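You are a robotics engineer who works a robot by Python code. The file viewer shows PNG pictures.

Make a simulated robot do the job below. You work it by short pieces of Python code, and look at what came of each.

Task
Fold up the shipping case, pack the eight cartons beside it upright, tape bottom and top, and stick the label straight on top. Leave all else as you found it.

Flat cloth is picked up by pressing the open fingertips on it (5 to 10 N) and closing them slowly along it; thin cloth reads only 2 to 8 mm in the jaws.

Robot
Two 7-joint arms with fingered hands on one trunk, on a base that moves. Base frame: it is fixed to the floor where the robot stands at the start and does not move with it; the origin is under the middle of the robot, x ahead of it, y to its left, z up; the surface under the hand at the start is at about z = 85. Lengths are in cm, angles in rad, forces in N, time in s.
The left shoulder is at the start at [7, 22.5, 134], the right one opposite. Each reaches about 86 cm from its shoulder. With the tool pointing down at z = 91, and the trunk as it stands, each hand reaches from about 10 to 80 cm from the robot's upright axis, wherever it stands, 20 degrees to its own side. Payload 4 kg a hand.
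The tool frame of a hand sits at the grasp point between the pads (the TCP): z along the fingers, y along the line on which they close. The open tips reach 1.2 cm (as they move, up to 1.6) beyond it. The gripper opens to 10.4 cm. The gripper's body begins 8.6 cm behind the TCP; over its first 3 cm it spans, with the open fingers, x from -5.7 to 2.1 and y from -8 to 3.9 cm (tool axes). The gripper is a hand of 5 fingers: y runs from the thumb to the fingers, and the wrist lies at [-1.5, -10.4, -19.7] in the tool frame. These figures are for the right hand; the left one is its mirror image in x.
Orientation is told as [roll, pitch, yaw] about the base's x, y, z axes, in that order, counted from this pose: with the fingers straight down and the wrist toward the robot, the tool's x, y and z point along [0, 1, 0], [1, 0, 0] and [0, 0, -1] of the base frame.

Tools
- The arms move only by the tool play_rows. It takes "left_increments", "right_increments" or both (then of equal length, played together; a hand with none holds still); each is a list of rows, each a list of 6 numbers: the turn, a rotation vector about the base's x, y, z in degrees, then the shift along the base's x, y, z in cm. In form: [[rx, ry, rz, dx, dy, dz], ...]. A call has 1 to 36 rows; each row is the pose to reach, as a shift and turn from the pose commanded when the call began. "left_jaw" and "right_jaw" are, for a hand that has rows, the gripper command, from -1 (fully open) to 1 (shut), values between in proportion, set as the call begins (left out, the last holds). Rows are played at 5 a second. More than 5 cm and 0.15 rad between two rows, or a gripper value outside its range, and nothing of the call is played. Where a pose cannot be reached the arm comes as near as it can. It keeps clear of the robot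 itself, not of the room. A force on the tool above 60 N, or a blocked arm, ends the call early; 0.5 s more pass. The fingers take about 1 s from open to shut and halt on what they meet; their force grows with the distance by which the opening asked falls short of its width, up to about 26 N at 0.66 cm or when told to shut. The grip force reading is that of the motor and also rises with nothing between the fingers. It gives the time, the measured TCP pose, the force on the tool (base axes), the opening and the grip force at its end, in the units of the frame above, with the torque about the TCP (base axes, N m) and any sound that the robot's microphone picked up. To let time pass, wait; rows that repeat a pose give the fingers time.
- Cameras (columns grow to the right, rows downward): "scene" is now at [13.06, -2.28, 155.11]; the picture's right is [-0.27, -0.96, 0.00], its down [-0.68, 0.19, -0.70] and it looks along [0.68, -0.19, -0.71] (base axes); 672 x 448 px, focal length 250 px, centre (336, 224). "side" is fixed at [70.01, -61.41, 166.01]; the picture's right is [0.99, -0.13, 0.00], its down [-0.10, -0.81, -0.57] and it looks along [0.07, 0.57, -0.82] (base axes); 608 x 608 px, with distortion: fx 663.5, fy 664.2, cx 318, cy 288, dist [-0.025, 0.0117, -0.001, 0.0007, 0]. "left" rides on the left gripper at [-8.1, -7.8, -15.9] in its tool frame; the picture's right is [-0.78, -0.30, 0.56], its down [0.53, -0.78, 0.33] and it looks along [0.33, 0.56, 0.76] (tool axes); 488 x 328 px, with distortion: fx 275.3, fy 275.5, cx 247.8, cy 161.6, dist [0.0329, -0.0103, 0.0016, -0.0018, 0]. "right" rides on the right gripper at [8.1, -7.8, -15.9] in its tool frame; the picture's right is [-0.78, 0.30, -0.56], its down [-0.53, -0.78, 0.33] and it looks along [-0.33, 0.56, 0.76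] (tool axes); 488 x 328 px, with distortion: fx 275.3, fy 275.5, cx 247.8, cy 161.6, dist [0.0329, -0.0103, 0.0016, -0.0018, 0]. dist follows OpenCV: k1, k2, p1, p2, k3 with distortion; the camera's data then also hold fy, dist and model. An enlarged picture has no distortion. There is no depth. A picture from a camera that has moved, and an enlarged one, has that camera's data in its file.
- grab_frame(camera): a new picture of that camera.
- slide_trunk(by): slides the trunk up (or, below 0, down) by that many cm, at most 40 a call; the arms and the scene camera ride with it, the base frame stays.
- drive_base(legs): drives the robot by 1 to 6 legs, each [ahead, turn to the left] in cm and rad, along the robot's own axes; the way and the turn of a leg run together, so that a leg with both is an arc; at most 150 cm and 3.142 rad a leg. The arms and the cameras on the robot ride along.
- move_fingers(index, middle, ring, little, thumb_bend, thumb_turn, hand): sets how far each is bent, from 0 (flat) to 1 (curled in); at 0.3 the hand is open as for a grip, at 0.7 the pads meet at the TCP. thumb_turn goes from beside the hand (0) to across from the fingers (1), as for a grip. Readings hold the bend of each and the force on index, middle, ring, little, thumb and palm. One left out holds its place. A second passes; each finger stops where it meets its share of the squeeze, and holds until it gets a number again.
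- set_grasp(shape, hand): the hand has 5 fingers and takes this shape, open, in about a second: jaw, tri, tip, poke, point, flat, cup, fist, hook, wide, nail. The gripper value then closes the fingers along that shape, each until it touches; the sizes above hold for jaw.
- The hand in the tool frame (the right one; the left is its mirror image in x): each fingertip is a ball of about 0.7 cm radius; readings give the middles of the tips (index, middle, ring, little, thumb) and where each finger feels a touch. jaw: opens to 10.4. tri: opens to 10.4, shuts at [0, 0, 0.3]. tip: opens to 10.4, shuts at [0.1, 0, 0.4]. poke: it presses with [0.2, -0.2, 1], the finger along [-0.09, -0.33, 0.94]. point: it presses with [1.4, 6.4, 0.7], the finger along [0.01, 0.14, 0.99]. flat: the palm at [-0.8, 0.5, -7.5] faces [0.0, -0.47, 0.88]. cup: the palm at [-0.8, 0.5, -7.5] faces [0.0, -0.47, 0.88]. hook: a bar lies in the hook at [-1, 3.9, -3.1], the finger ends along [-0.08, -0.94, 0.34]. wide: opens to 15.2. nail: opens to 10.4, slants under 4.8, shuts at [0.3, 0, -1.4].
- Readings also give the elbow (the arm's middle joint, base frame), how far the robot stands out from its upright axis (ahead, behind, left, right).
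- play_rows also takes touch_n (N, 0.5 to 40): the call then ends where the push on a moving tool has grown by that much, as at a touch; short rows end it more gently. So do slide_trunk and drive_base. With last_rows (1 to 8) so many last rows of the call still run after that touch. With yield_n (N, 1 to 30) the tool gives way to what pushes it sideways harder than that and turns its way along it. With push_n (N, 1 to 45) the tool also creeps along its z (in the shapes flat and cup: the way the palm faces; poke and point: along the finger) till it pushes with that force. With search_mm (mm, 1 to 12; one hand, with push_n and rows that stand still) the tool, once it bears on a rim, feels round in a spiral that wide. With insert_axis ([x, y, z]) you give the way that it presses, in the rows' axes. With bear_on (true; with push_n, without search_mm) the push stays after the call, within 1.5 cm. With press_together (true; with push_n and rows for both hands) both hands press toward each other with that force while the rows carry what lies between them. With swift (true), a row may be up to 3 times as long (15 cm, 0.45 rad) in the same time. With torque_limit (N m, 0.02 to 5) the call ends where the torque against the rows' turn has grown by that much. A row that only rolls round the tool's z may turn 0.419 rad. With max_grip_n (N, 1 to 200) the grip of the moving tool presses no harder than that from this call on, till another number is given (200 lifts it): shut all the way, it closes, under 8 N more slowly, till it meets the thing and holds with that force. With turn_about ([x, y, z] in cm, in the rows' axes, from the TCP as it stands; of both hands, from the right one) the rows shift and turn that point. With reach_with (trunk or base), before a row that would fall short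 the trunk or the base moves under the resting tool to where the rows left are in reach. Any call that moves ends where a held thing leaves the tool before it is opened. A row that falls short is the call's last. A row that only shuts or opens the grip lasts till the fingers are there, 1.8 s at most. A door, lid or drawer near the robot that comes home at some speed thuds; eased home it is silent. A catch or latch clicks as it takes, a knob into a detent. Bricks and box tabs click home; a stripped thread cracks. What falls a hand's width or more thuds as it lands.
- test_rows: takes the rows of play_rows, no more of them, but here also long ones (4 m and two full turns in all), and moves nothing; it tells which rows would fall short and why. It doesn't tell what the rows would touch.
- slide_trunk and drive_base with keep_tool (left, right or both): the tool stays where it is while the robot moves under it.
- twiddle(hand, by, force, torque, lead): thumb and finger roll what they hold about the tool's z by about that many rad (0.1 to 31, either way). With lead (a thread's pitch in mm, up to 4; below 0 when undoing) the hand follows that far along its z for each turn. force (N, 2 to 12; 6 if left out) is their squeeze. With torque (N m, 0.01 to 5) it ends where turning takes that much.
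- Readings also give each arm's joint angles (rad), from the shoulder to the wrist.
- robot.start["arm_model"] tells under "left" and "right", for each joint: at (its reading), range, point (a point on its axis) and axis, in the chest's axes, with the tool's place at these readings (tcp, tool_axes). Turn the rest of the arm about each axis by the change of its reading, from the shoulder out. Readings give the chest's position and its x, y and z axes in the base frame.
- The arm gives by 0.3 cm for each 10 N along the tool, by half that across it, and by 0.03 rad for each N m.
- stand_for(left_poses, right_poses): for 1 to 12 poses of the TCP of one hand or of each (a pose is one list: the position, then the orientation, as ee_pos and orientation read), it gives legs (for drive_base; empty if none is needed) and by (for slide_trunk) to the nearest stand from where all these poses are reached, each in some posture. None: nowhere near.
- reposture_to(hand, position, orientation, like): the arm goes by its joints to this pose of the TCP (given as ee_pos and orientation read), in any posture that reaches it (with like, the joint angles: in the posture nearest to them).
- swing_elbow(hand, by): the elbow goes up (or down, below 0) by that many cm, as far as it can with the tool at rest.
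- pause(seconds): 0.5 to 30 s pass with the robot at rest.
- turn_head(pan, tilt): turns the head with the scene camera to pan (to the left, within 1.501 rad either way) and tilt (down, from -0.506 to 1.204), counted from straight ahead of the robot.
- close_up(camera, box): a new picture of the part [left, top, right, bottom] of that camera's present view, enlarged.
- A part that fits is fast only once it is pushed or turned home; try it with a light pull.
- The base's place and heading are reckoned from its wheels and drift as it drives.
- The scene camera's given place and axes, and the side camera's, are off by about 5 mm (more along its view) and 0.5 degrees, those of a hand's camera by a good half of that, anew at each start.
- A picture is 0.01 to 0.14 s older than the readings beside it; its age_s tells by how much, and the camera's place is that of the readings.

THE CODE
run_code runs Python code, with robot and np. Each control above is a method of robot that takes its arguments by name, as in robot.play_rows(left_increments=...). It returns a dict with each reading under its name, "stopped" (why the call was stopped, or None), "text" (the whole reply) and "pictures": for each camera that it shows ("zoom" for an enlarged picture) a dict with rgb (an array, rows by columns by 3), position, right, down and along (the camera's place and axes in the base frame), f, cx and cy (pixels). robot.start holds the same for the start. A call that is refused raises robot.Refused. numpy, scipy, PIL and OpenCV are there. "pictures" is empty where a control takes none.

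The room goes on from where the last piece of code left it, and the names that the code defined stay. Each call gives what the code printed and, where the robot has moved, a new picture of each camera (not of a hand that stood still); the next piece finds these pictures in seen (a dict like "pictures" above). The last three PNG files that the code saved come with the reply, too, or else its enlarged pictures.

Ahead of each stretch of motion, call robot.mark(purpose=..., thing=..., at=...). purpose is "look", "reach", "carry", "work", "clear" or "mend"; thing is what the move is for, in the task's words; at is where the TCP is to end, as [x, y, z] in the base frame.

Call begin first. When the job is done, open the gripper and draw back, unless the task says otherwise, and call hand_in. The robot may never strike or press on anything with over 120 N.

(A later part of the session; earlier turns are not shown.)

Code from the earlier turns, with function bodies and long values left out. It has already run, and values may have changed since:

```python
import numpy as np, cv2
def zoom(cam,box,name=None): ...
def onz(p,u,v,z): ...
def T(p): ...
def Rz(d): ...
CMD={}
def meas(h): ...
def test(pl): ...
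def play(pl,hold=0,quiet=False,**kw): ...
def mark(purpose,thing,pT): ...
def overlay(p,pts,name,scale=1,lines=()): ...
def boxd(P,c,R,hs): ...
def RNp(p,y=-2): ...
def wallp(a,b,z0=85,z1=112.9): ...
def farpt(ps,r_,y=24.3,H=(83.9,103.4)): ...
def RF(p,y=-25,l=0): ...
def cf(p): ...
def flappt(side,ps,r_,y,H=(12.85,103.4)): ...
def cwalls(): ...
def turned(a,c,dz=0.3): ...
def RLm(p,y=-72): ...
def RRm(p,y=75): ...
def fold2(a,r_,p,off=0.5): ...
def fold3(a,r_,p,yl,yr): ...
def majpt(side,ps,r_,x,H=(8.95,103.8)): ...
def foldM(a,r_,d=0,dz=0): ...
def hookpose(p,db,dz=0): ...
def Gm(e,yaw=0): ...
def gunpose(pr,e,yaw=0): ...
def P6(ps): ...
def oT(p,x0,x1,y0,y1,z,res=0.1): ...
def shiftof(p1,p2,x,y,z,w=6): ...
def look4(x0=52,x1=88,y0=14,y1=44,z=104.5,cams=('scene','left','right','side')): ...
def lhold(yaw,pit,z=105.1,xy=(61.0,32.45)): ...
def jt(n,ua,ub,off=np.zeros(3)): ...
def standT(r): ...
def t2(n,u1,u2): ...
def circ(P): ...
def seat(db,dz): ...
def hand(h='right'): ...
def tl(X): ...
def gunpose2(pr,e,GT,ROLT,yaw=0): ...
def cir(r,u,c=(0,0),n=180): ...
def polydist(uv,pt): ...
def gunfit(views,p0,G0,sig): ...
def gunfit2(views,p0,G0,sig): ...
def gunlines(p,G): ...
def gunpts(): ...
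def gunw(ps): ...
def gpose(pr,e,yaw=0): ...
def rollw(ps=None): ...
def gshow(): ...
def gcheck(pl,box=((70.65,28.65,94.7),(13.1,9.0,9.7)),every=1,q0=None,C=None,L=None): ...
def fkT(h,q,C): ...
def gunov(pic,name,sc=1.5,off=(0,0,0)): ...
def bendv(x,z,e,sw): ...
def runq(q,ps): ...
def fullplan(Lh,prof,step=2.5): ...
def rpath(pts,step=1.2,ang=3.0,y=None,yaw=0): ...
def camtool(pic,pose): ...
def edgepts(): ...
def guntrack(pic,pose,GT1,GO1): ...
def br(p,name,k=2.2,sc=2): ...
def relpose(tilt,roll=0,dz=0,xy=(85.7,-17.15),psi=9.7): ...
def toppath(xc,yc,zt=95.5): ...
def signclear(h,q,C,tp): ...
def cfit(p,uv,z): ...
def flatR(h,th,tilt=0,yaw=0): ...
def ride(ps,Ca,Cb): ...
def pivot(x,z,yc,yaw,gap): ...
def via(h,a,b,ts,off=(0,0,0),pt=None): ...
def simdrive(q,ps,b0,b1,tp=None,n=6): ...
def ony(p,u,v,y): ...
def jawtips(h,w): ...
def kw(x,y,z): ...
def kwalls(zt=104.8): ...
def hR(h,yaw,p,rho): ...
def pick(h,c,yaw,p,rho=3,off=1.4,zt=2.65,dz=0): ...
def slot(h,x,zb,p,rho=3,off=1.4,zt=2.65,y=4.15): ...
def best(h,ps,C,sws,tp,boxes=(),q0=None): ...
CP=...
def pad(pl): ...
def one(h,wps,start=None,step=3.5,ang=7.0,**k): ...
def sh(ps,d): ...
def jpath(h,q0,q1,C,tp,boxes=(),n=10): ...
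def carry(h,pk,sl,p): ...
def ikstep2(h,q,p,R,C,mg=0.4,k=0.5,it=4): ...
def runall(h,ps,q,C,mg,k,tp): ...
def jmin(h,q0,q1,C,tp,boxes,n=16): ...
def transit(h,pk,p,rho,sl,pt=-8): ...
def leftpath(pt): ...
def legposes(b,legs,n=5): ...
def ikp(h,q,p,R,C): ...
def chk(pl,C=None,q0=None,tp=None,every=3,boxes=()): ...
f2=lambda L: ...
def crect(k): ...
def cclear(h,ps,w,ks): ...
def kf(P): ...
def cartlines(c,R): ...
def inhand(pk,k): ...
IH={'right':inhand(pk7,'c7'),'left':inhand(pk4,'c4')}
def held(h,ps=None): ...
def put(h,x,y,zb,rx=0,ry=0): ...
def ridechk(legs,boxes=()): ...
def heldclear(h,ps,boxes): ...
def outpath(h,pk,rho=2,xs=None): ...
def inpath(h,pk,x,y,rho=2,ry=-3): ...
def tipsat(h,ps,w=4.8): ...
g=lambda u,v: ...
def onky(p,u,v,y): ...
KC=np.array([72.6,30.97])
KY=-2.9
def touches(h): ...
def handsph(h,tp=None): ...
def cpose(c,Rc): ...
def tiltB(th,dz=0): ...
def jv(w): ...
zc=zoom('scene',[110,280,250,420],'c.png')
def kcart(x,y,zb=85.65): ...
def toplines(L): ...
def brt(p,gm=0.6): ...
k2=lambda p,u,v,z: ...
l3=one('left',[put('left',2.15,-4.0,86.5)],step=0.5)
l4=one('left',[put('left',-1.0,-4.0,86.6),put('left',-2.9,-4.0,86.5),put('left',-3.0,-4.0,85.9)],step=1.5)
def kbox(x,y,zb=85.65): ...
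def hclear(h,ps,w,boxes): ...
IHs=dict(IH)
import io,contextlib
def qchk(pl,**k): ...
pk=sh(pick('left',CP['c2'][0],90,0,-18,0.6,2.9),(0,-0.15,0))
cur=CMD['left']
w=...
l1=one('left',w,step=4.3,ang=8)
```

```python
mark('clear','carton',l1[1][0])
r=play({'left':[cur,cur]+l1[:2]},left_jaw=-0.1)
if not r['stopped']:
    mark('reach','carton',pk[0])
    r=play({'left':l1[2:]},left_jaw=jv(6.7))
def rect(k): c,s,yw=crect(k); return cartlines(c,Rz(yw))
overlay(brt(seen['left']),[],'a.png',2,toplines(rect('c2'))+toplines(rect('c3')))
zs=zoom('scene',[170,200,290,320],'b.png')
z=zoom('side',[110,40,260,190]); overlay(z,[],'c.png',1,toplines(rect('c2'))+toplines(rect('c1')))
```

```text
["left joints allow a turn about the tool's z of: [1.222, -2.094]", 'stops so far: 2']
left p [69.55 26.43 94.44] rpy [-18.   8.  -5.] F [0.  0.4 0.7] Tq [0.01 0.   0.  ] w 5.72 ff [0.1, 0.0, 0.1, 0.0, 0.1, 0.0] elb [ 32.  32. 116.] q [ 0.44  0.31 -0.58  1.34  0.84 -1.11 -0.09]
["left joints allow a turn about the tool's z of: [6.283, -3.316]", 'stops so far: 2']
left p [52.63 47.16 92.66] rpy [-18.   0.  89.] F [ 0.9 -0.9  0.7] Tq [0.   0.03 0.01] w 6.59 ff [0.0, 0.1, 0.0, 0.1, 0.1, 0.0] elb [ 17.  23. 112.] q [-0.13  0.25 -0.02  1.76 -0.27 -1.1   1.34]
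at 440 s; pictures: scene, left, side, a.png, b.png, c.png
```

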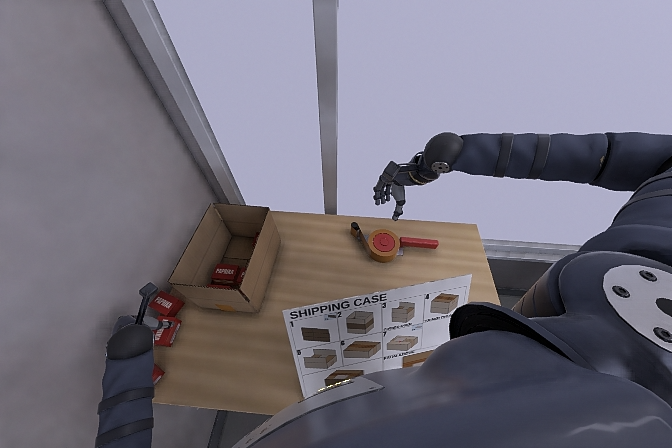

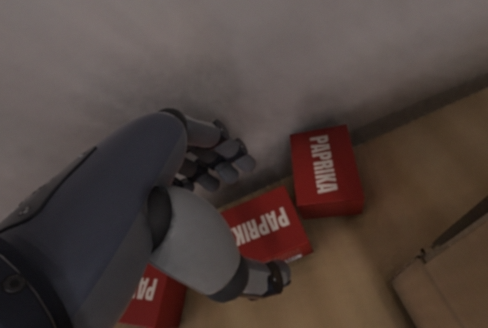

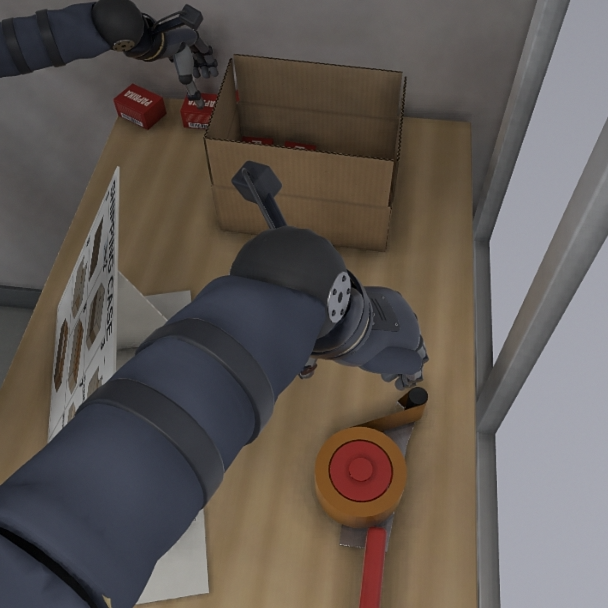

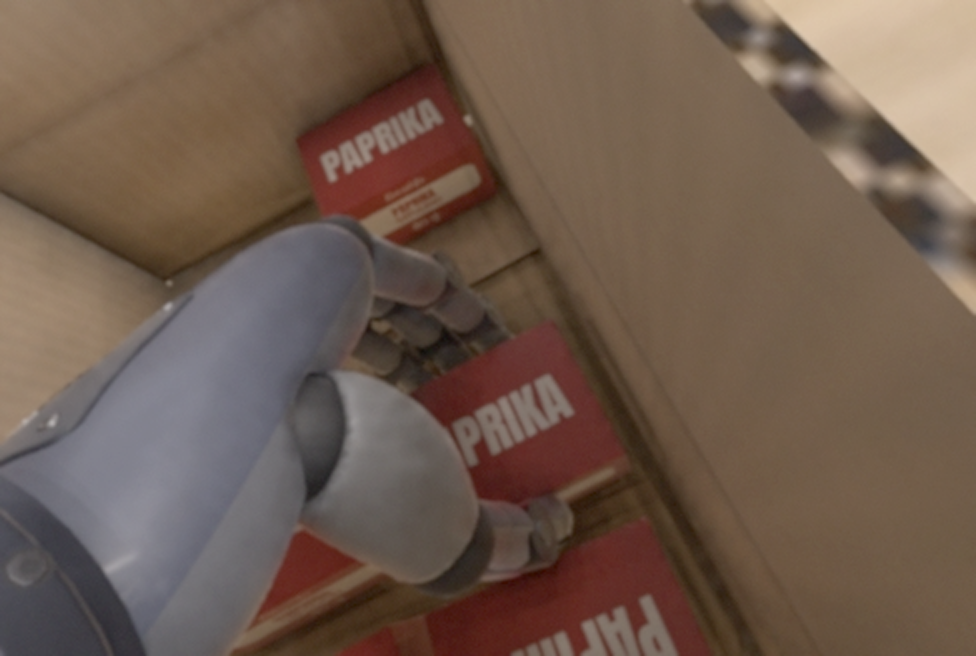

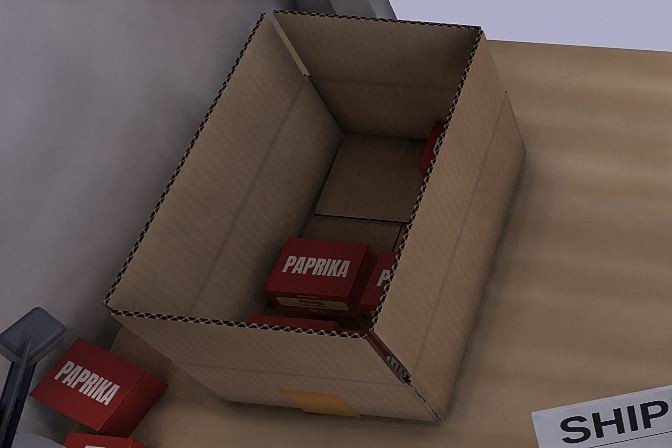

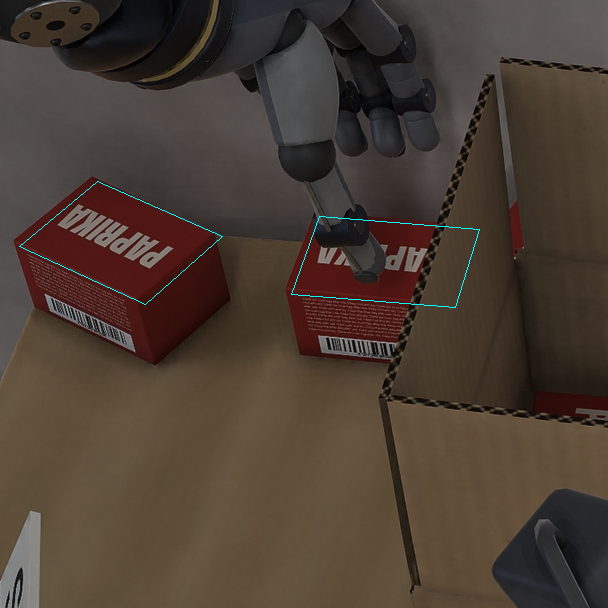

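```python
overlay(brt(seen['left']),[],'a.png',2,toplines(rect('c2'))+toplines(rect('c3')))
print('case top', [kf(T(onz(zs,u,v,104.65))).round(1) for u,v in [(274,12),(481,27),(369,332),(104,303),(110,312),(361,335)]])
print('case bottom', [kf(T(onz(zs,u,v,85))).round(1) for u,v in [(443,421),(526,150)]])
print('B_L',[kf(T(onz(zs,u,v,89.5))).round(1) for u,v in [(289,238),(369,245),(348,298),(265,290)]])
print('B_R',[kf(T(onz(zs,u,v,89.5))).round(1) for u,v in [(381,252),(361,305)]])
print('D_R',[kf(T(onz(zs,u,v,89.65))).round(1) for u,v in [(435,122),(420,166)]])
```

```text
case top [array([ 13. ,   8.5, 104.6]), array([ 13.7,  -8.8, 104.6]), array([-12.2,  -8.9, 104.6]), array([-12.6,   9.3, 104.6]), array([-13.2,   8.6, 104.6]), array([-12.5,  -8.5, 104.6])]
case bottom [array([-12.3,  -8.8,  85. ]), array([14.1, -8.8, 85. ])]
B_L [array([-0. ,  7.8, 89.5]), array([ 0.3,  0.7, 89.5]), array([-4.7,  0.7, 89.5]), array([-4.9,  7.9, 89.5])]
B_R [array([-0.2, -0.6, 89.5]), array([-5.1, -0.6, 89.5])]
D_R [array([13.3, -1.1, 89.6]), array([ 8.5, -1.2, 89.6])]
at 440 s; pictures: a.png
```

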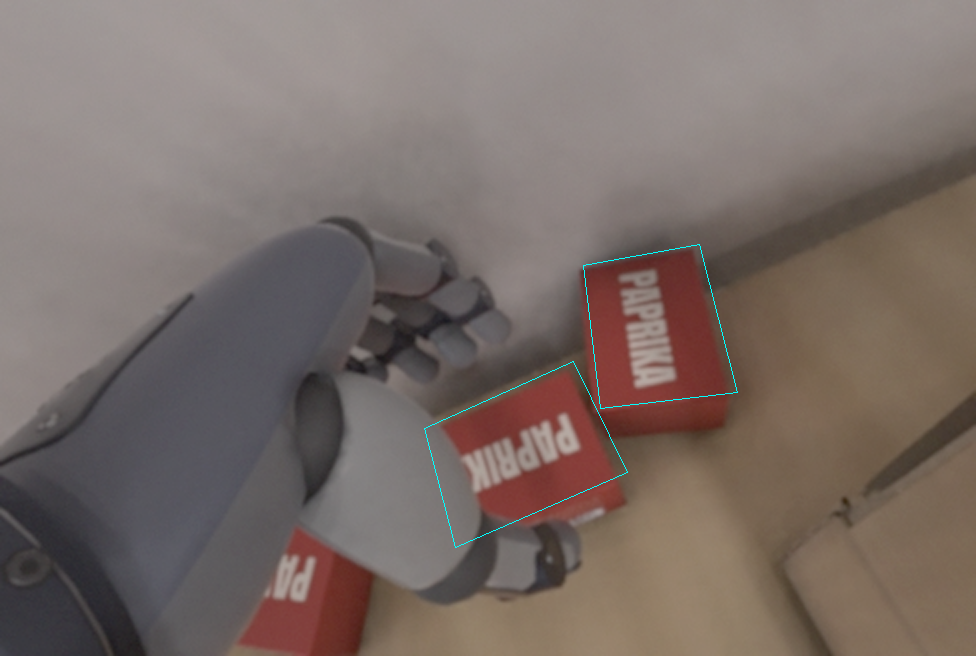

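```python
KC=np.array(KC)+0.25*Rz(KY)[:2,0]
IH['left']=inhand((pk[0]+[0,0.15,-0.15],pk[1]),'c2')
w2=[sh(pk,(0,-0.5,4.5)),(np.array([52.2,44.5,101]),hR('left',78,-1,-18)),(np.array([54,38,109.6]),hR('left',50,0,-18)),(np.array([65,30,110.6]),hR('left',15,2,-18)),put('left',2.0,-3.6,106.3,0,3),put('left',3.0,-3.9,103,0,3),put('left',3.5,-4.0,96,0,3),put('left',3.6,-4.1,91.5,0,3)]
l2=one('left',w2,start=pk,step=4.3,ang=8)
q=chk({'left':l2},tp={'left':jawtips('left',4.8)},every=0,boxes=kwalls()); heldclear('left',l2,kwalls()); heldclear('left',l2,[crect('c1'),crect('c3')])
r=play({'left':one('left',[pk],step=1.5)},touch_n=4)
if not r['stopped']:
    r=play({'left':[pk]*3},left_jaw=1,max_grip_n=10)
hand('left')
```

```text
n 19 {'l sign': (18.6, 18, 18), 'l err': (-0.0, 18, 0), 'l wall': (0.4, 0, 36), 'l elbwall': (12.3, 11, 7), 'l box': (2.7, 18, 32), 'arms': (30.6, 14, 0)}
carton clear (1.15, 18)
carton clear (0.5, 0)
["left joints allow a turn about the tool's z of: [6.283, -3.142]", 'stops so far: 2']
left p [52.77 47.45 87.8 ] rpy [-18.  -0.  90.] F [0.  0.4 0.2] Tq [-0.01 -0.01  0.  ] w 6.59 ff [0.1, 0.0, 0.1, 0.1, 0.0, 0.0] elb [ 18.  23. 111.] q [-0.11  0.21 -0.02  1.57 -0.34 -0.95  1.4 ]
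["left joints allow a turn about the tool's z of: [6.283, -3.142]", 'stops so far: 2']
left p [52.77 47.47 87.81] rpy [-18.  -0.  90.] F [-0.1  0.3 -0.2] Tq [ 0.02 -0.03 -0.02] w 4.61 ff [5.1, 2.4, 1.6, 0.9, 9.9, 0.0] elb [ 18.  22. 112.] q [-0.11  0.21 -0.02  1.57 -0.34 -0.95  1.4 ]
tips [[-0.61, 2.87, 0.46], [1.13, 2.95, 0.35], [2.8, 2.8, 0.04], [4.34, 2.66, -1.14], [-0.15, -3.24, 0.27]]
bend [0.53, 0.53, 0.54, 0.56, 0.53, 1.0] ff [5.1, 2.4, 1.6, 0.9, 9.9, 0.0] grip 9.6
['left_touch: [[-0.59, 2.41, 0.36], [1.11, 2.41, 0.36], [2.78, 2.3, 0.07], [4.32, 2.23, -1.15], [-0.09, -2.85, 0.28]]']
at 444 s; pictures: scene, left, side
```

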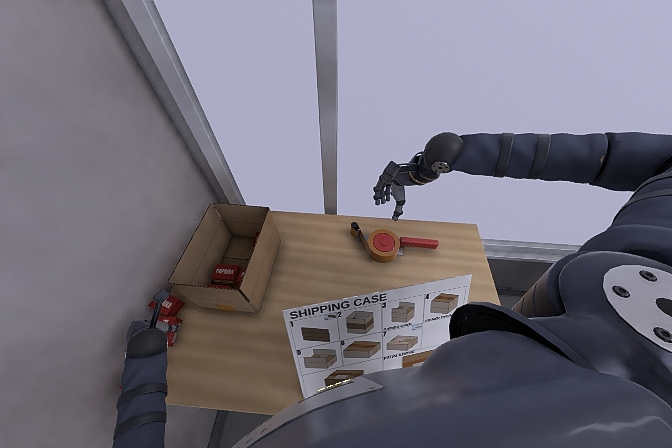

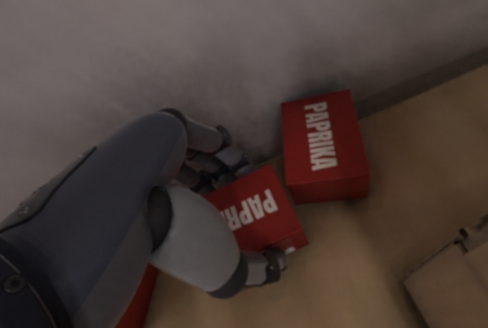

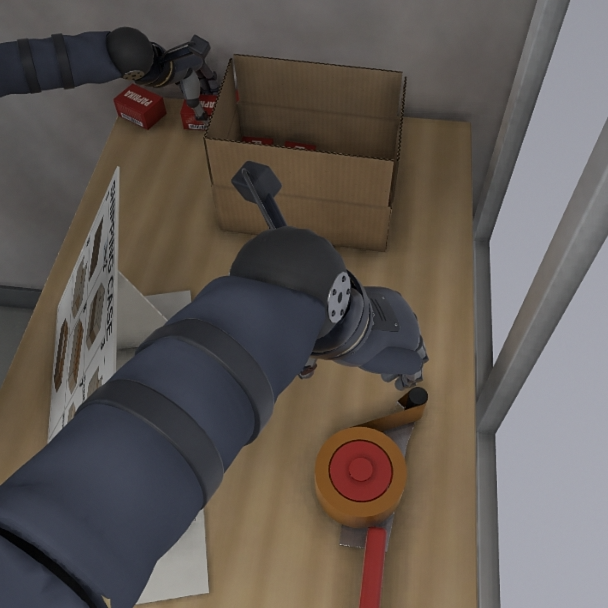

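```python
m=meas('left'); IH['left']=inhand(m,'c2'); print(IH['left'][0]); IH['left'][0][1]=-0.22; IH['left'][0][0]+=0.15
w2=[sh(pk,(-0.2,-0.5,4.5)),(np.array([52.0,44.5,101]),hR('left',78,-1,-18)),(np.array([54,38,109.6]),hR('left',50,0,-18)),(np.array([65,30,110.6]),hR('left',15,2,-18)),put('left',2.0,-3.6,106.3,0,3),put('left',3.0,-3.9,103,0,3),put('left',3.5,-4.0,96,0,3),put('left',3.6,-4.1,91.5,0,3)]
l2=one('left',w2,step=4.3,ang=8); heldclear('left',l2,kwalls())
mark('carry','carton',put('left',2.0,-4.1,85.65)[0])
r=play({'left':l2})
c,Rc=held('left'); print(kf(c))
overlay(brt(r['pictures']['left']),[kw(12.7,-8.7,85.65),kw(4.2,-8.7,85.65)],'a.png',2,toplines(cartlines(c,Rc))+toplines(kcart(10.15,-4.7))+toplines(kcart(-3.1,-4.1,85.5)))
```

```text
[0.85 0.18 0.58]
carton clear (1.15, 18)
["left joints allow a turn about the tool's z of: [0.873, -1.745]", 'stops so far: 2']
left p [76.33 26.21 94.28] rpy [-18.   3.  -3.] F [ 0.1 -0.1 -0.7] Tq [ 0.01 -0.01  0.03] w 4.55 ff [4.7, 2.4, 1.4, 1.0, 9.5, 0.0] elb [ 37.  31. 117.] q [ 0.56  0.2  -0.6   1.11  0.85 -0.96 -0.14]
[ 3.44 -3.8  93.43]
Traceback (most recent call last):
  File "code267", line 7, in <module>
    overlay(brt(r['pictures']['left']),[kw(12.7,-8.7,85.65),kw(4.2,-8.7,85.65)],'a.png',2,toplines(cartlines(c,Rc))+toplines(kcart(10.15,-4.7))+toplines(kcart(-3.1,-4.1,85.5)))
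                ~~~~~~~~~~~~~^^^^^^^^
KeyError: 'left'
at 448 s; pictures: scene, left, side
```

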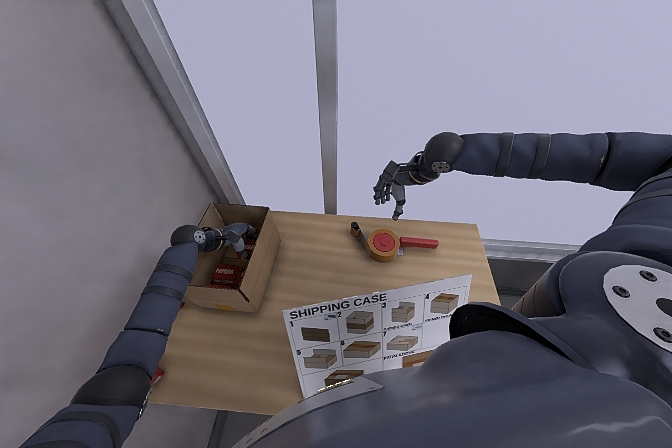

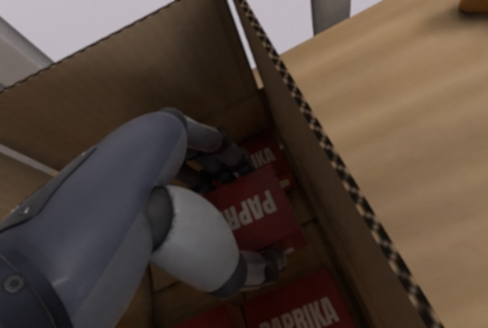

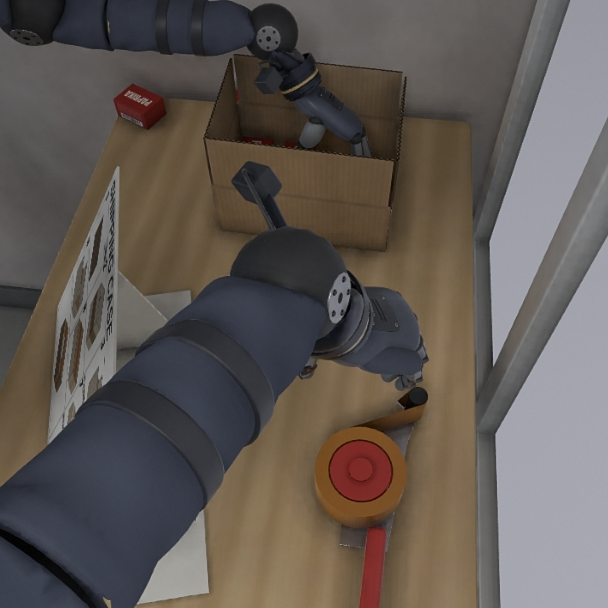

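```python
overlay(brt(seen['left']),[kw(12.7,-8.7,85.65),kw(4.2,-8.7,85.65)],'a.png',2,toplines(cartlines(c,Rc))+toplines(kcart(10.15,-4.7))+toplines(kcart(-3.1,-4.1,85.5))+toplines(kcart(-2.6,4.3,85.5)))
for x,zb in [(3.6,89.7),(3.4,88.6),(2.8,88.0),(0.2,87.9),(2.0,87.8),(2.0,86.5),(2.0,85.7)]:
    ps=put('left',x,-4.1,zb,0,3); print(x,zb,hclear('left',ps,4.7,[kbox(-3.1 if x>2.5 else -4.95,-4.1),kbox(10.15,-4.7),kbox(-2.6,4.3,85.5)]),qchk({'left':[ps]*3},tp={'left':jawtips('left',4.7)},boxes=kwalls())[1].split("'l box'")[1])
```

```text
3.6 89.7 [(2.37, 13), (1.26, 11), (5.75, 13)] : (2.5, 0, 32), 'arms': (34.0, 2, 0)}
3.4 88.6 [(1.3, 13), (0.42, 11), (5.31, 13)] : (2.6, 2, 27), 'arms': (34.0, 2, 0)}
2.8 88.0 [(0.49, 13), (0.66, 19), (5.12, 13)] : (2.1, 0, 15), 'arms': (34.0, 2, 0)}
0.2 87.9 [(0.3, 13), (2.0, 19), (3.28, 12)] : (1.4, 0, 16), 'arms': (34.0, 2, 0)}
2.0 87.8 [(1.05, 13), (0.62, 19), (4.95, 12)] : (1.9, 0, 15), 'arms': (34.0, 2, 0)}
2.0 86.5 [(0.79, 13), (-0.15, 19), (4.58, 22)] : (0.9, 2, 15), 'arms': (34.0, 2, 0)}
2.0 85.7 [(0.79, 13), (-0.15, 19), (4.22, 22)] : (0.2, 0, 15), 'arms': (34.0, 2, 0)}
at 448 s; pictures: a.png
```

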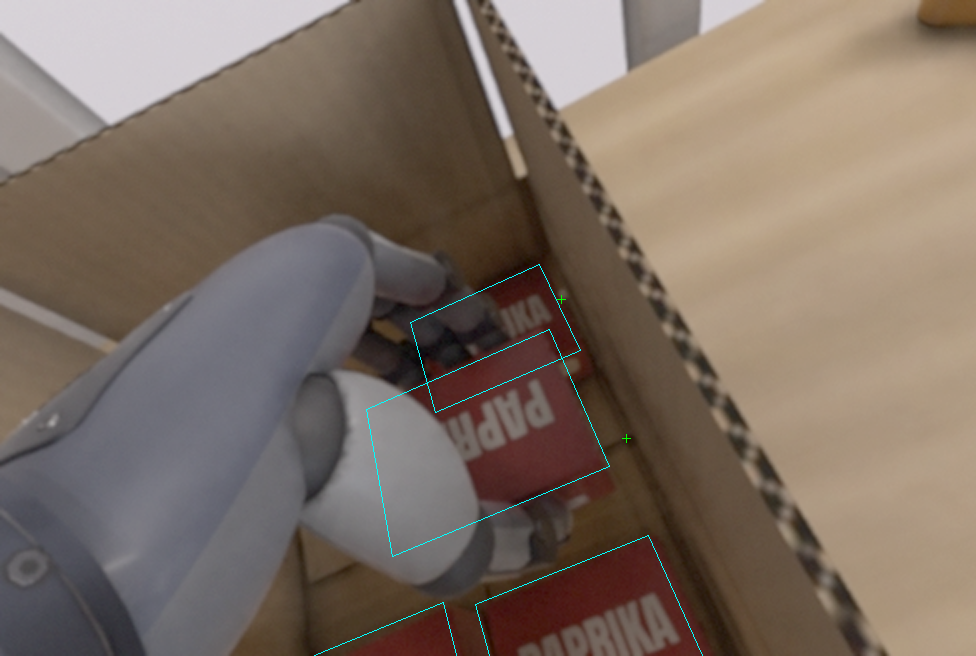

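```python
P3=lambda x,zb,y=-4.2: put('left',x,y,zb,0,3)
l3=one('left',[P3(3.5,89.6),P3(3.2,88.7),P3(2.4,88.15),P3(0.3,88.1)],step=1.0)
r=play({'left':l3},touch_n=3.5); print(kf(held('left')[0]))
if not r['stopped']:
    l4=one('left',[P3(1.5,88.0),P3(1.75,87.2),P3(1.75,85.9)],step=1.0)
    r=play({'left':l4},touch_n=3); print(kf(held('left')[0]))
```

```text
["left joints allow a turn about the tool's z of: [0.873, -1.571]", 'stops so far: 2']
left p [73.07 26.04 90.94] rpy [-18.   3.  -3.] F [-0.2  0.3 -1.2] Tq [-0.03 -0.02  0.01] w 4.57 ff [4.8, 2.3, 1.2, 1.4, 9.5, 0.0] elb [ 34.  31. 115.] q [ 0.46  0.23 -0.6   1.16  0.85 -0.9  -0.18]
[ 0.2  -4.13 90.1 ]
["left joints allow a turn about the tool's z of: [0.524, -1.571]", 'stops so far: 2']
left p [74.42 25.79 88.67] rpy [-18.   3.  -3.] F [ 0.2 -0.3 -0.2] Tq [ 0.02  0.01 -0.02] w 4.54 ff [5.0, 2.0, 1.2, 0.7, 9.0, 0.0] elb [ 36.  30. 116.] q [ 0.51  0.17 -0.6   0.99  0.89 -0.84 -0.27]
[ 1.56 -4.31 87.83]
at 453 s; pictures: scene, left, side
```

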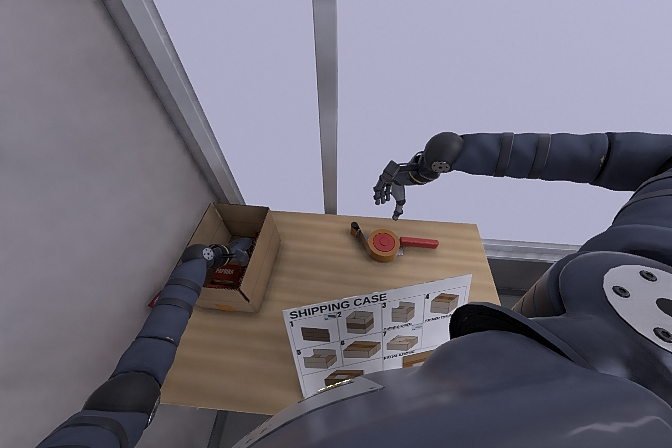

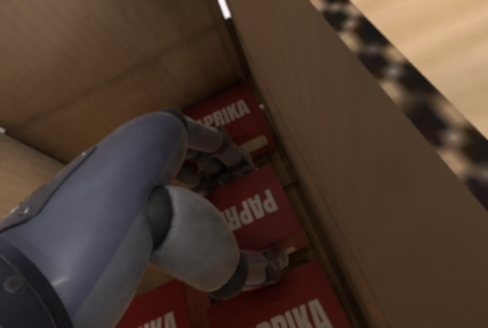

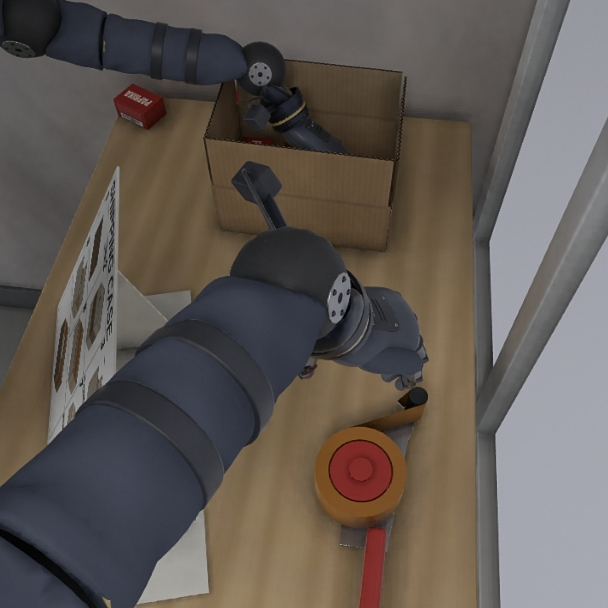

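```python
IHs=dict(IH)
for k,yw in (('c1',65),('c3',-18)):
  for p_,rho,off in [(-8,2,1.2),(-4,2,1.2),(0,2,1.2),(0,10,1.2),(3,10,1.2),(-6,10,1.2)]:
    pk=pick('left',CP[k][0],yw,p_,rho,off,2.8); IH['left']=inhand(pk,k)
    print(k,p_,rho,'pick',cclear('left',pk,6.7,['c1','c3']),min(hclear('left',pk,6.7,kwalls())),qchk({'left':[pk]*4},tp={'left':jawtips('left',6.7)},boxes=kwalls())[1].split("'l err'")[1])
    for x,zb,ry in [(6.7,85.65,0),(0.3,88,3),(1.7,85.6,3)]:
        ps=put('left',x,4.2,zb,0,ry)
        print('      ',x,hclear('left',ps,5.5,kwalls()+[kbox(-4.95,4.2),kbox(10.15,4.2)]),qchk({'left':[ps]*3},tp={'left':jawtips('left',5.5)},boxes=kwalls())[1].split("'l wall'")[1].split("'arms'")[0])
IH.update(IHs)
```

```text
c1 -8 2 pick {'c1': (0.7, 9), 'c3': (11.28, 14), 'table': 1.26, 'wall': 0.01} (12.62, 0) : (-0.0, 3, 0), 'l wall': (0.0, 0, 39), 'l elbwall': (22.4, 0, 11), 'l box': (12.6, 0, 18), 'arms': (34.0, 3, 0)}
       6.7 [(6.38, 0), (0.32, 16), (0.45, 7), (0.55, 0), (3.09, 22), (-1.81, 9)] : (14.9, 2, 23), 'l elbwall': (17.4, 2, 11), 'l box': (-0.1, 2, 15), 
       0.3 [(1.37, 0), (6.43, 18), (0.45, 7), (1.13, 0), (-0.13, 13), (2.91, 15)] : (14.6, 2, 23), 'l elbwall': (15.6, 0, 11), 'l box': (0.5, 2, 25), 
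       1.7 [(2.24, 0), (5.03, 18), (0.45, 7), (0.55, 0), (-0.13, 13), (0.39, 17)] : (14.7, 2, 23), 'l elbwall': (16.4, 2, 11), 'l box': (-0.7, 0, 16), 
c1 -4 2 pick {'c1': (0.72, 9), 'c3': (11.15, 14), 'table': 1.54, 'wall': -0.24} (12.16, 0) : (-0.0, 3, 0), 'l wall': (-0.2, 3, 39), 'l elbwall': (20.5, 3, 11), 'l box': (12.2, 3, 18), 'arms': (34.0, 3, 0)}
       6.7 [(7.51, 0), (-0.02, 18), (0.45, 7), (0.52, 0), (3.37, 22), (-2.05, 9)] : (14.9, 0, 23), 'l elbwall': (17.4, 0, 11), 'l box': (-0.0, 2, 36), 
       0.3 [(2.58, 2), (6.1, 18), (0.45, 7), (1.52, 0), (0.12, 13), (2.59, 15)] : (14.6, 0, 23), 'l elbwall': (15.5, 0, 11), 'l box': (0.5, 2, 25), 
       1.7 [(3.41, 0), (4.7, 18), (0.45, 7), (0.53, 0), (-0.14, 13), (0.25, 17)] : (14.7, 0, 23), 'l elbwall': (16.3, 0, 11), 'l box': (0.1, 0, 16), 
c1 0 2 pick {'c1': (0.73, 9), 'c3': (11.03, 14), 'table': 1.71, 'wall': -0.47} (11.7, 0) : (-0.0, 3, 0), 'l wall': (-0.5, 0, 39), 'l elbwall': (18.6, 3, 11), 'l box': (11.7, 3, 18), 'arms': (34.0, 3, 0)}
       6.7 [(8.71, 0), (-0.35, 18), (0.45, 7), (0.52, 0), (3.68, 22), (-2.29, 9)] : (15.0, 2, 23), 'l elbwall': (17.5, 0, 11), 'l box': (-0.3, 2, 36), 
       0.3 [(3.76, 2), (5.79, 18), (0.45, 7), (1.93, 0), (0.37, 13), (2.29, 15)] : (14.7, 2, 23), 'l elbwall': (15.5, 0, 7), 'l box': (0.5, 2, 25), 
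       1.7 [(4.66, 0), (4.39, 18), (0.45, 7), (0.6, 0), (-0.14, 13), (0.07, 19)] : (14.8, 2, 23), 'l elbwall': (16.3, 0, 11), 'l box': (0.5, 2, 25), 
c1 0 10 pick {'c1': (0.73, 10), 'c3': (10.49, 14), 'table': 1.63, 'wall': -0.26} (9.63, 0) : (-0.0, 3, 0), 'l wall': (-0.3, 0, 39), 'l elbwall': (18.6, 3, 11), 'l box': (9.6, 0, 18), 'arms': (34.0, 3, 0)}
       6.7 [(8.7, 0), (-0.35, 18), (1.21, 12), (-1.73, 0), (3.66, 22), (-2.37, 9)] : (15.9, 0, 30), 'l elbwall': (19.0, 2, 11), 'l box': (-1.7, 2, 18), 
       0.3 [(3.41, 0), (5.78, 18), (1.21, 12), (-0.45, 0), (0.37, 13), (2.21, 15)] : (15.6, 0, 30), 'l elbwall': (16.2, 2, 7), 'l box': (-0.5, 0, 18), 
       1.7 [(4.55, 0), (4.38, 18), (1.21, 12), (-1.73, 0), (-0.14, 13), (0.15, 17)] : (15.7, 2, 30), 'l elbwall': (17.5, 2, 7), 'l box': (-1.7, 2, 18), 
c1 3 10 pick {'c1': (0.72, 10), 'c3': (10.45, 14), 'table': 1.42, 'wall': -0.44} (9.21, 0) : (-0.0, 3, 0), 'l wall': (-0.4, 3, 39), 'l elbwall': (17.4, 3, 11), 'l box': (9.2, 0, 18), 'arms': (34.0, 3, 0)}
       6.7 [(9.62, 0), (-0.58, 18), (1.17, 12), (-1.81, 0), (3.91, 22), (-2.55, 9)] : (15.9, 0, 30), 'l elbwall': (19.1, 0, 11), 'l box': (-1.8, 2, 18), 
       0.3 [(4.42, 0), (5.56, 18), (1.17, 12), (-0.11, 0), (0.55, 13), (2.02, 15)] : (15.6, 2, 30), 'l elbwall': (16.2, 2, 7), 'l box': (-0.1, 2, 18), 
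       1.7 [(5.49, 0), (4.16, 18), (1.17, 12), (-1.81, 0), (-0.12, 13), (-0.0, 19)] : (15.7, 2, 30), 'l elbwall': (17.5, 2, 7), 'l box': (-1.8, 2, 18), 
c1 -6 10 pick {'c1': (0.71, 9), 'c3': (10.58, 14), 'table': 1.41, 'wall': 0.12} (10.45, 0) : (-0.0, 3, 0), 'l wall': (0.1, 0, 39), 'l elbwall': (21.1, 3, 11), 'l box': (10.4, 0, 18), 'arms': (34.0, 3, 0)}
       6.7 [(6.94, 0), (0.15, 18), (1.27, 12), (-1.56, 0), (3.21, 22), (-2.01, 9)] : (16.0, 2, 30), 'l elbwall': (18.8, 0, 11), 'l box': (-1.6, 0, 18), 
       0.3 [(1.43, 0), (6.25, 18), (1.27, 12), (-1.18, 0), (0.0, 13), (2.66, 15)] : (15.7, 2, 30), 'l elbwall': (16.4, 0, 7), 'l box': (-1.2, 0, 18), 
       1.7 [(2.74, 0), (4.85, 18), (1.27, 12), (-1.56, 0), (-0.14, 13), (0.31, 15)] : (15.7, 0, 30), 'l elbwall': (17.7, 2, 7), 'l box': (-1.6, 0, 18), 
c3 -8 2 pick {'c1': (8.53, 22), 'c3': (0.7, 9), 'table': 1.26, 'wall': -2.38} (4.98, 14) : (-0.0, 3, 0), 'l wall': (-4.0, 0, 17), 'l elbwall': (4.7, 0, 11), 'l box': (5.0, 3, 32), 'arms': (34.0, 3, 0)}
       6.7 [(6.38, 0), (0.32, 16), (0.45, 7), (0.55, 0), (3.09, 22), (-1.81, 9)] : (14.9, 2, 23), 'l elbwall': (17.4, 2, 11), 'l box': (-0.1, 2, 15), 
       0.3 [(1.37, 0), (6.43, 18), (0.45, 7), (1.13, 0), (-0.13, 13), (2.91, 15)] : (14.6, 2, 23), 'l elbwall': (15.6, 0, 11), 'l box': (0.5, 2, 25), 
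       1.7 [(2.24, 0), (5.03, 18), (0.45, 7), (0.55, 0), (-0.13, 13), (0.39, 17)] : (14.7, 2, 23), 'l elbwall': (16.4, 2, 11), 'l box': (-0.7, 0, 16), 
c3 -4 2 pick {'c1': (8.72, 22), 'c3': (0.72, 9), 'table': 1.54, 'wall': -2.04} (4.91, 14) : (-0.0, 3, 0), 'l wall': (-3.5, 3, 17), 'l elbwall': (4.7, 3, 11), 'l box': (4.9, 0, 32), 'arms': (34.0, 3, 0)}
       6.7 [(7.51, 0), (-0.02, 18), (0.45, 7), (0.52, 0), (3.37, 22), (-2.05, 9)] : (14.9, 0, 23), 'l elbwall': (17.4, 0, 11), 'l box': (-0.0, 2, 36), 
       0.3 [(2.58, 2), (6.1, 18), (0.45, 7), (1.52, 0), (0.12, 13), (2.59, 15)] : (14.6, 0, 23), 'l elbwall': (15.5, 0, 11), 'l box': (0.5, 2, 25), 
       1.7 [(3.41, 0), (4.7, 18), (0.45, 7), (0.53, 0), (-0.14, 13), (0.25, 17)] : (14.7, 0, 23), 'l elbwall': (16.3, 0, 11), 'l box': (0.1, 0, 16), 
c3 0 2 pick {'c1': (8.95, 22), 'c3': (0.73, 9), 'table': 1.71, 'wall': -1.69} (4.84, 14) : (-0.0, 3, 0), 'l wall': (-3.1, 0, 17), 'l elbwall': (4.7, 3, 11), 'l box': (4.8, 0, 32), 'arms': (34.0, 3, 0)}
       6.7 [(8.71, 0), (-0.35, 18), (0.45, 7), (0.52, 0), (3.68, 22), (-2.29, 9)] : (15.0, 2, 23), 'l elbwall': (17.5, 0, 11), 'l box': (-0.3, 2, 36), 
       0.3 [(3.76, 2), (5.79, 18), (0.45, 7), (1.93, 0), (0.37, 13), (2.29, 15)] : (14.7, 2, 23), 'l elbwall': (15.5, 0, 7), 'l box': (0.5, 2, 25), 
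       1.7 [(4.66, 0), (4.39, 18), (0.45, 7), (0.6, 0), (-0.14, 13), (0.07, 19)] : (14.8, 2, 23), 'l elbwall': (16.3, 0, 11), 'l box': (0.5, 2, 25), 
c3 0 10 pick {'c1': (8.74, 22), 'c3': (0.73, 9), 'table': 1.63, 'wall': 0.35} (4.34, 14) : (-0.0, 3, 0), 'l wall': (-0.4, 3, 17), 'l elbwall': (5.7, 3, 11), 'l box': (4.3, 0, 32), 'arms': (34.0, 3, 0)}
       6.7 [(8.7, 0), (-0.35, 18), (1.21, 12), (-1.73, 0), (3.66, 22), (-2.37, 9)] : (15.9, 0, 30), 'l elbwall': (19.0, 2, 11), 'l box': (-1.7, 2, 18), 
       0.3 [(3.41, 0), (5.78, 18), (1.21, 12), (-0.45, 0), (0.37, 13), (2.21, 15)] : (15.6, 0, 30), 'l elbwall': (16.2, 2, 7), 'l box': (-0.5, 0, 18), 
       1.7 [(4.55, 0), (4.38, 18), (1.21, 12), (-1.73, 0), (-0.14, 13), (0.15, 17)] : (15.7, 2, 30), 'l elbwall': (17.5, 2, 7), 'l box': (-1.7, 2, 18), 
c3 3 10 pick {'c1': (8.92, 22), 'c3': (0.72, 10), 'table': 1.42, 'wall': 0.62} (4.31, 6) : (-0.0, 3, 0), 'l wall': (-0.0, 3, 17), 'l elbwall': (5.8, 3, 11), 'l box': (4.3, 0, 24), 'arms': (34.0, 3, 0)}
       6.7 [(9.62, 0), (-0.58, 18), (1.17, 12), (-1.81, 0), (3.91, 22), (-2.55, 9)] : (15.9, 0, 30), 'l elbwall': (19.1, 0, 11), 'l box': (-1.8, 2, 18), 
       0.3 [(4.42, 0), (5.56, 18), (1.17, 12), (-0.11, 0), (0.55, 13), (2.02, 15)] : (15.6, 2, 30), 'l elbwall': (16.2, 2, 7), 'l box': (-0.1, 2, 18), 
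       1.7 [(5.49, 0), (4.16, 18), (1.17, 12), (-1.81, 0), (-0.12, 13), (-0.0, 19)] : (15.7, 2, 30), 'l elbwall': (17.5, 2, 7), 'l box': (-1.8, 2, 18), 
c3 -6 10 pick {'c1': (8.45, 22), 'c3': (0.71, 9), 'table': 1.41, 'wall': -0.28} (4.37, 14) : (-0.0, 3, 0), 'l wall': (-1.3, 0, 17), 'l elbwall': (5.6, 3, 11), 'l box': (4.4, 3, 32), 'arms': (34.0, 3, 0)}
       6.7 [(6.94, 0), (0.15, 18), (1.27, 12), (-1.56, 0), (3.21, 22), (-2.01, 9)] : (16.0, 2, 30), 'l elbwall': (18.8, 0, 11), 'l box': (-1.6, 0, 18), 
       0.3 [(1.43, 0), (6.25, 18), (1.27, 12), (-1.18, 0), (0.0, 13), (2.66, 15)] : (15.7, 2, 30), 'l elbwall': (16.4, 0, 7), 'l box': (-1.2, 0, 18), 
       1.7 [(2.74, 0), (4.85, 18), (1.27, 12), (-1.56, 0), (-0.14, 13), (0.31, 15)] : (15.7, 0, 30), 'l elbwall': (17.7, 2, 7), 'l box': (-1.6, 0, 18),
at 453 s; pictures: none, as the robot has not moved
```

```python
fin=P3(1.75,85.6)
pk=sh(pick('left',CP['c1'][0],65,-6,2,1.2,2.8),(-0.05,-0.12,0))
w=[sh(fin,(0,0,4)),(kw(1.6,-4.2,98),fin[1]),(kw(1.2,-3.2,107.5),hR('left',0,3,-17)),(np.array([65,31.,109.5]),hR('left',12,2,-12)),(np.array([54,37,107.5]),hR('left',35,-1,-6)),(np.array([43.5,44.5,99.5]),hR('left',58,-5,0)),(pk[0]+[0,-0.3,5],hR('left',65,-6,2))]
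l1=one('left',w,start=fin,step=4.3,ang=8)
q=chk({'left':l1+one('left',[pk],start=l1[-1],step=2)},tp={'left':jawtips('left',6.6)},every=3,boxes=kwalls())
print(cclear('left',pk,6.7,['c1','c3']))
test({'left':l1+[pk]})
print([min(hclear('left',x,5.5 if i<3 else 6.7,kwalls())) for i,x in enumerate(l1)])
```

```text
0 l [75. 26. 90.] elb [ 35.  30. 116.] [ 0.5  0.2 -0.6  1.1  0.9 -0.9 -0.2]
3 l [ 74.  27. 103.] elb [ 34.  34. 117.] [ 0.5  0.3 -0.6  1.5  0.8 -1.2  0.1]
6 l [ 68.  30. 109.] elb [ 28.  37. 117.] [ 0.4  0.5 -0.5  1.9  0.7 -1.3  0.3]
9 l [ 57.  35. 108.] elb [ 17.  37. 118.] [ 0.1  0.7 -0.3  2.2  0.4 -1.4  0.7]
12 l [ 47.  41. 104.] elb [  7.  34. 120.] [-0.3  0.7 -0.1  2.3  0.1 -1.2  0.9]
15 l [42. 46. 95.] elb [  5.  28. 118.] [-0.4  0.6 -0.1  2.  -0.2 -1.1  1.1]
18 l [41. 47. 90.] elb [  6.  27. 117.] [-0.4  0.5 -0.1  1.9 -0.3 -1.   1.1]
20 l [41. 47. 88.] elb [  7.  27. 116.] [-0.4  0.5 -0.1  1.8 -0.3 -0.9  1.2]
n 21 {'l sign': (17.4, 0, 18), 'l err': (-0.0, 20, 0), 'l wall': (0.0, 20, 39), 'l elbwall': (11.2, 7, 7), 'l box': (1.7, 0, 16), 'arms': (31.5, 5, 0)}
{'c1': (0.58, 9), 'c3': (11.22, 14), 'table': 1.4, 'wall': 0.0}
TEST: every row is in reach
[(2.49, 9), (2.67, 9), (3.32, 9), (3.75, 9), (4.56, 9), (6.12, 13), (5.11, 13), (3.83, 13), (3.95, 11), (2.26, 10), (2.93, 9), (5.33, 15), (8.86, 15), (12.17, 14), (14.9, 14), (13.65, 0), (12.88, 0)]
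at 453 s; pictures: scene, side
```

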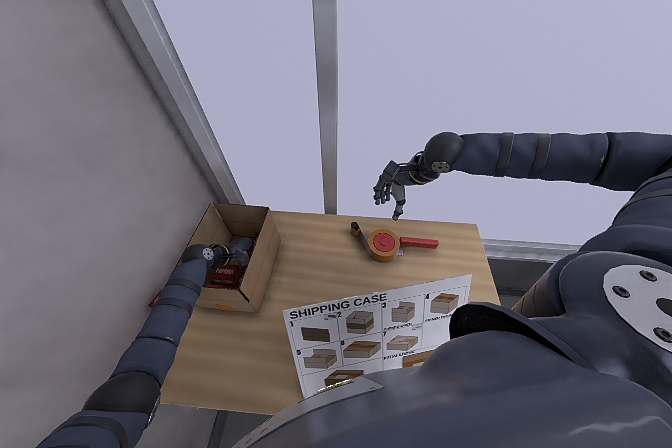

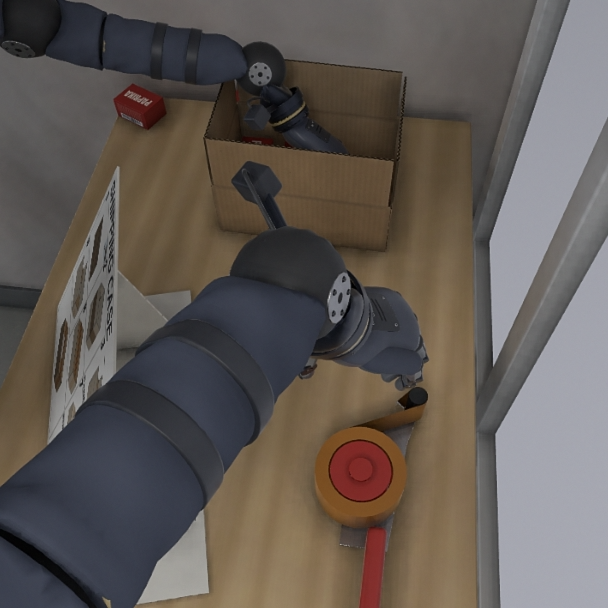

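```python
r=play({'left':[fin]},touch_n=2.5)
cur=CMD['left']
mark('clear','carton',l1[1][0])
r=play({'left':[cur,cur]+l1[:2]},left_jaw=jv(5.6))
if not r['stopped']:
    mark('reach','carton',pk[0])
    r=play({'left':l1[2:]},left_jaw=jv(6.8))
pl_=robot.grab_frame(camera='left')['pictures']['left']
overlay(brt(pl_),[],'a.png',2,toplines(rect('c1')))
zs=zoom('scene',[170,200,290,320],'b.png')
```

```text
STOPPED: stopped in row 1 (left hand): the force on the tool changed by as much as was asked; the commanded pose now lies on the row's line, as far along as the tool got
["left joints allow a turn about the tool's z of: [0.698, -1.571]", 'stops so far: 2', "stopped in row 1 (left hand): the force on the tool changed by as much as was asked; the commanded pose now lies on the row's line, as far along as the tool got"]
left p [74.46 25.82 88.62] rpy [-18.   3.  -3.] F [-0.3 -0.4  1.2] Tq [ 0.01 -0.04  0.03] w 4.54 ff [4.7, 2.0, 1.8, 0.7, 9.4, 0.0] elb [ 36.  30. 116.] q [ 0.51  0.17 -0.6   0.98  0.89 -0.83 -0.27]
["left joints allow a turn about the tool's z of: [0.873, -1.92]", 'stops so far: 2']
left p [74.52 26.45 94.41] rpy [-18.   3.  -3.] F [-0.6  0.4 -0.7] Tq [-0.01 -0.    0.  ] w 5.65 ff [0.0, 0.0, 0.1, 0.1, 0.0, 0.0] elb [ 35.  31. 116.] q [ 0.51  0.23 -0.59  1.2   0.84 -0.98 -0.12]
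["left joints allow a turn about the tool's z of: [1.222, -4.189]", 'stops so far: 2']
left p [41.38 46.71 92.6 ] rpy [ 2. -6. 64.] F [ 0.2 -0.3  0. ] Tq [-0.    0.02  0.03] w 6.62 ff [0.0, 0.0, 0.0, 0.0, 0.0, 0.1] elb [  6.  27. 116.] q [-0.42  0.52 -0.06  1.95 -0.22 -1.04  1.07]
at 459 s; pictures: scene, left, side, a.png, b.png
```

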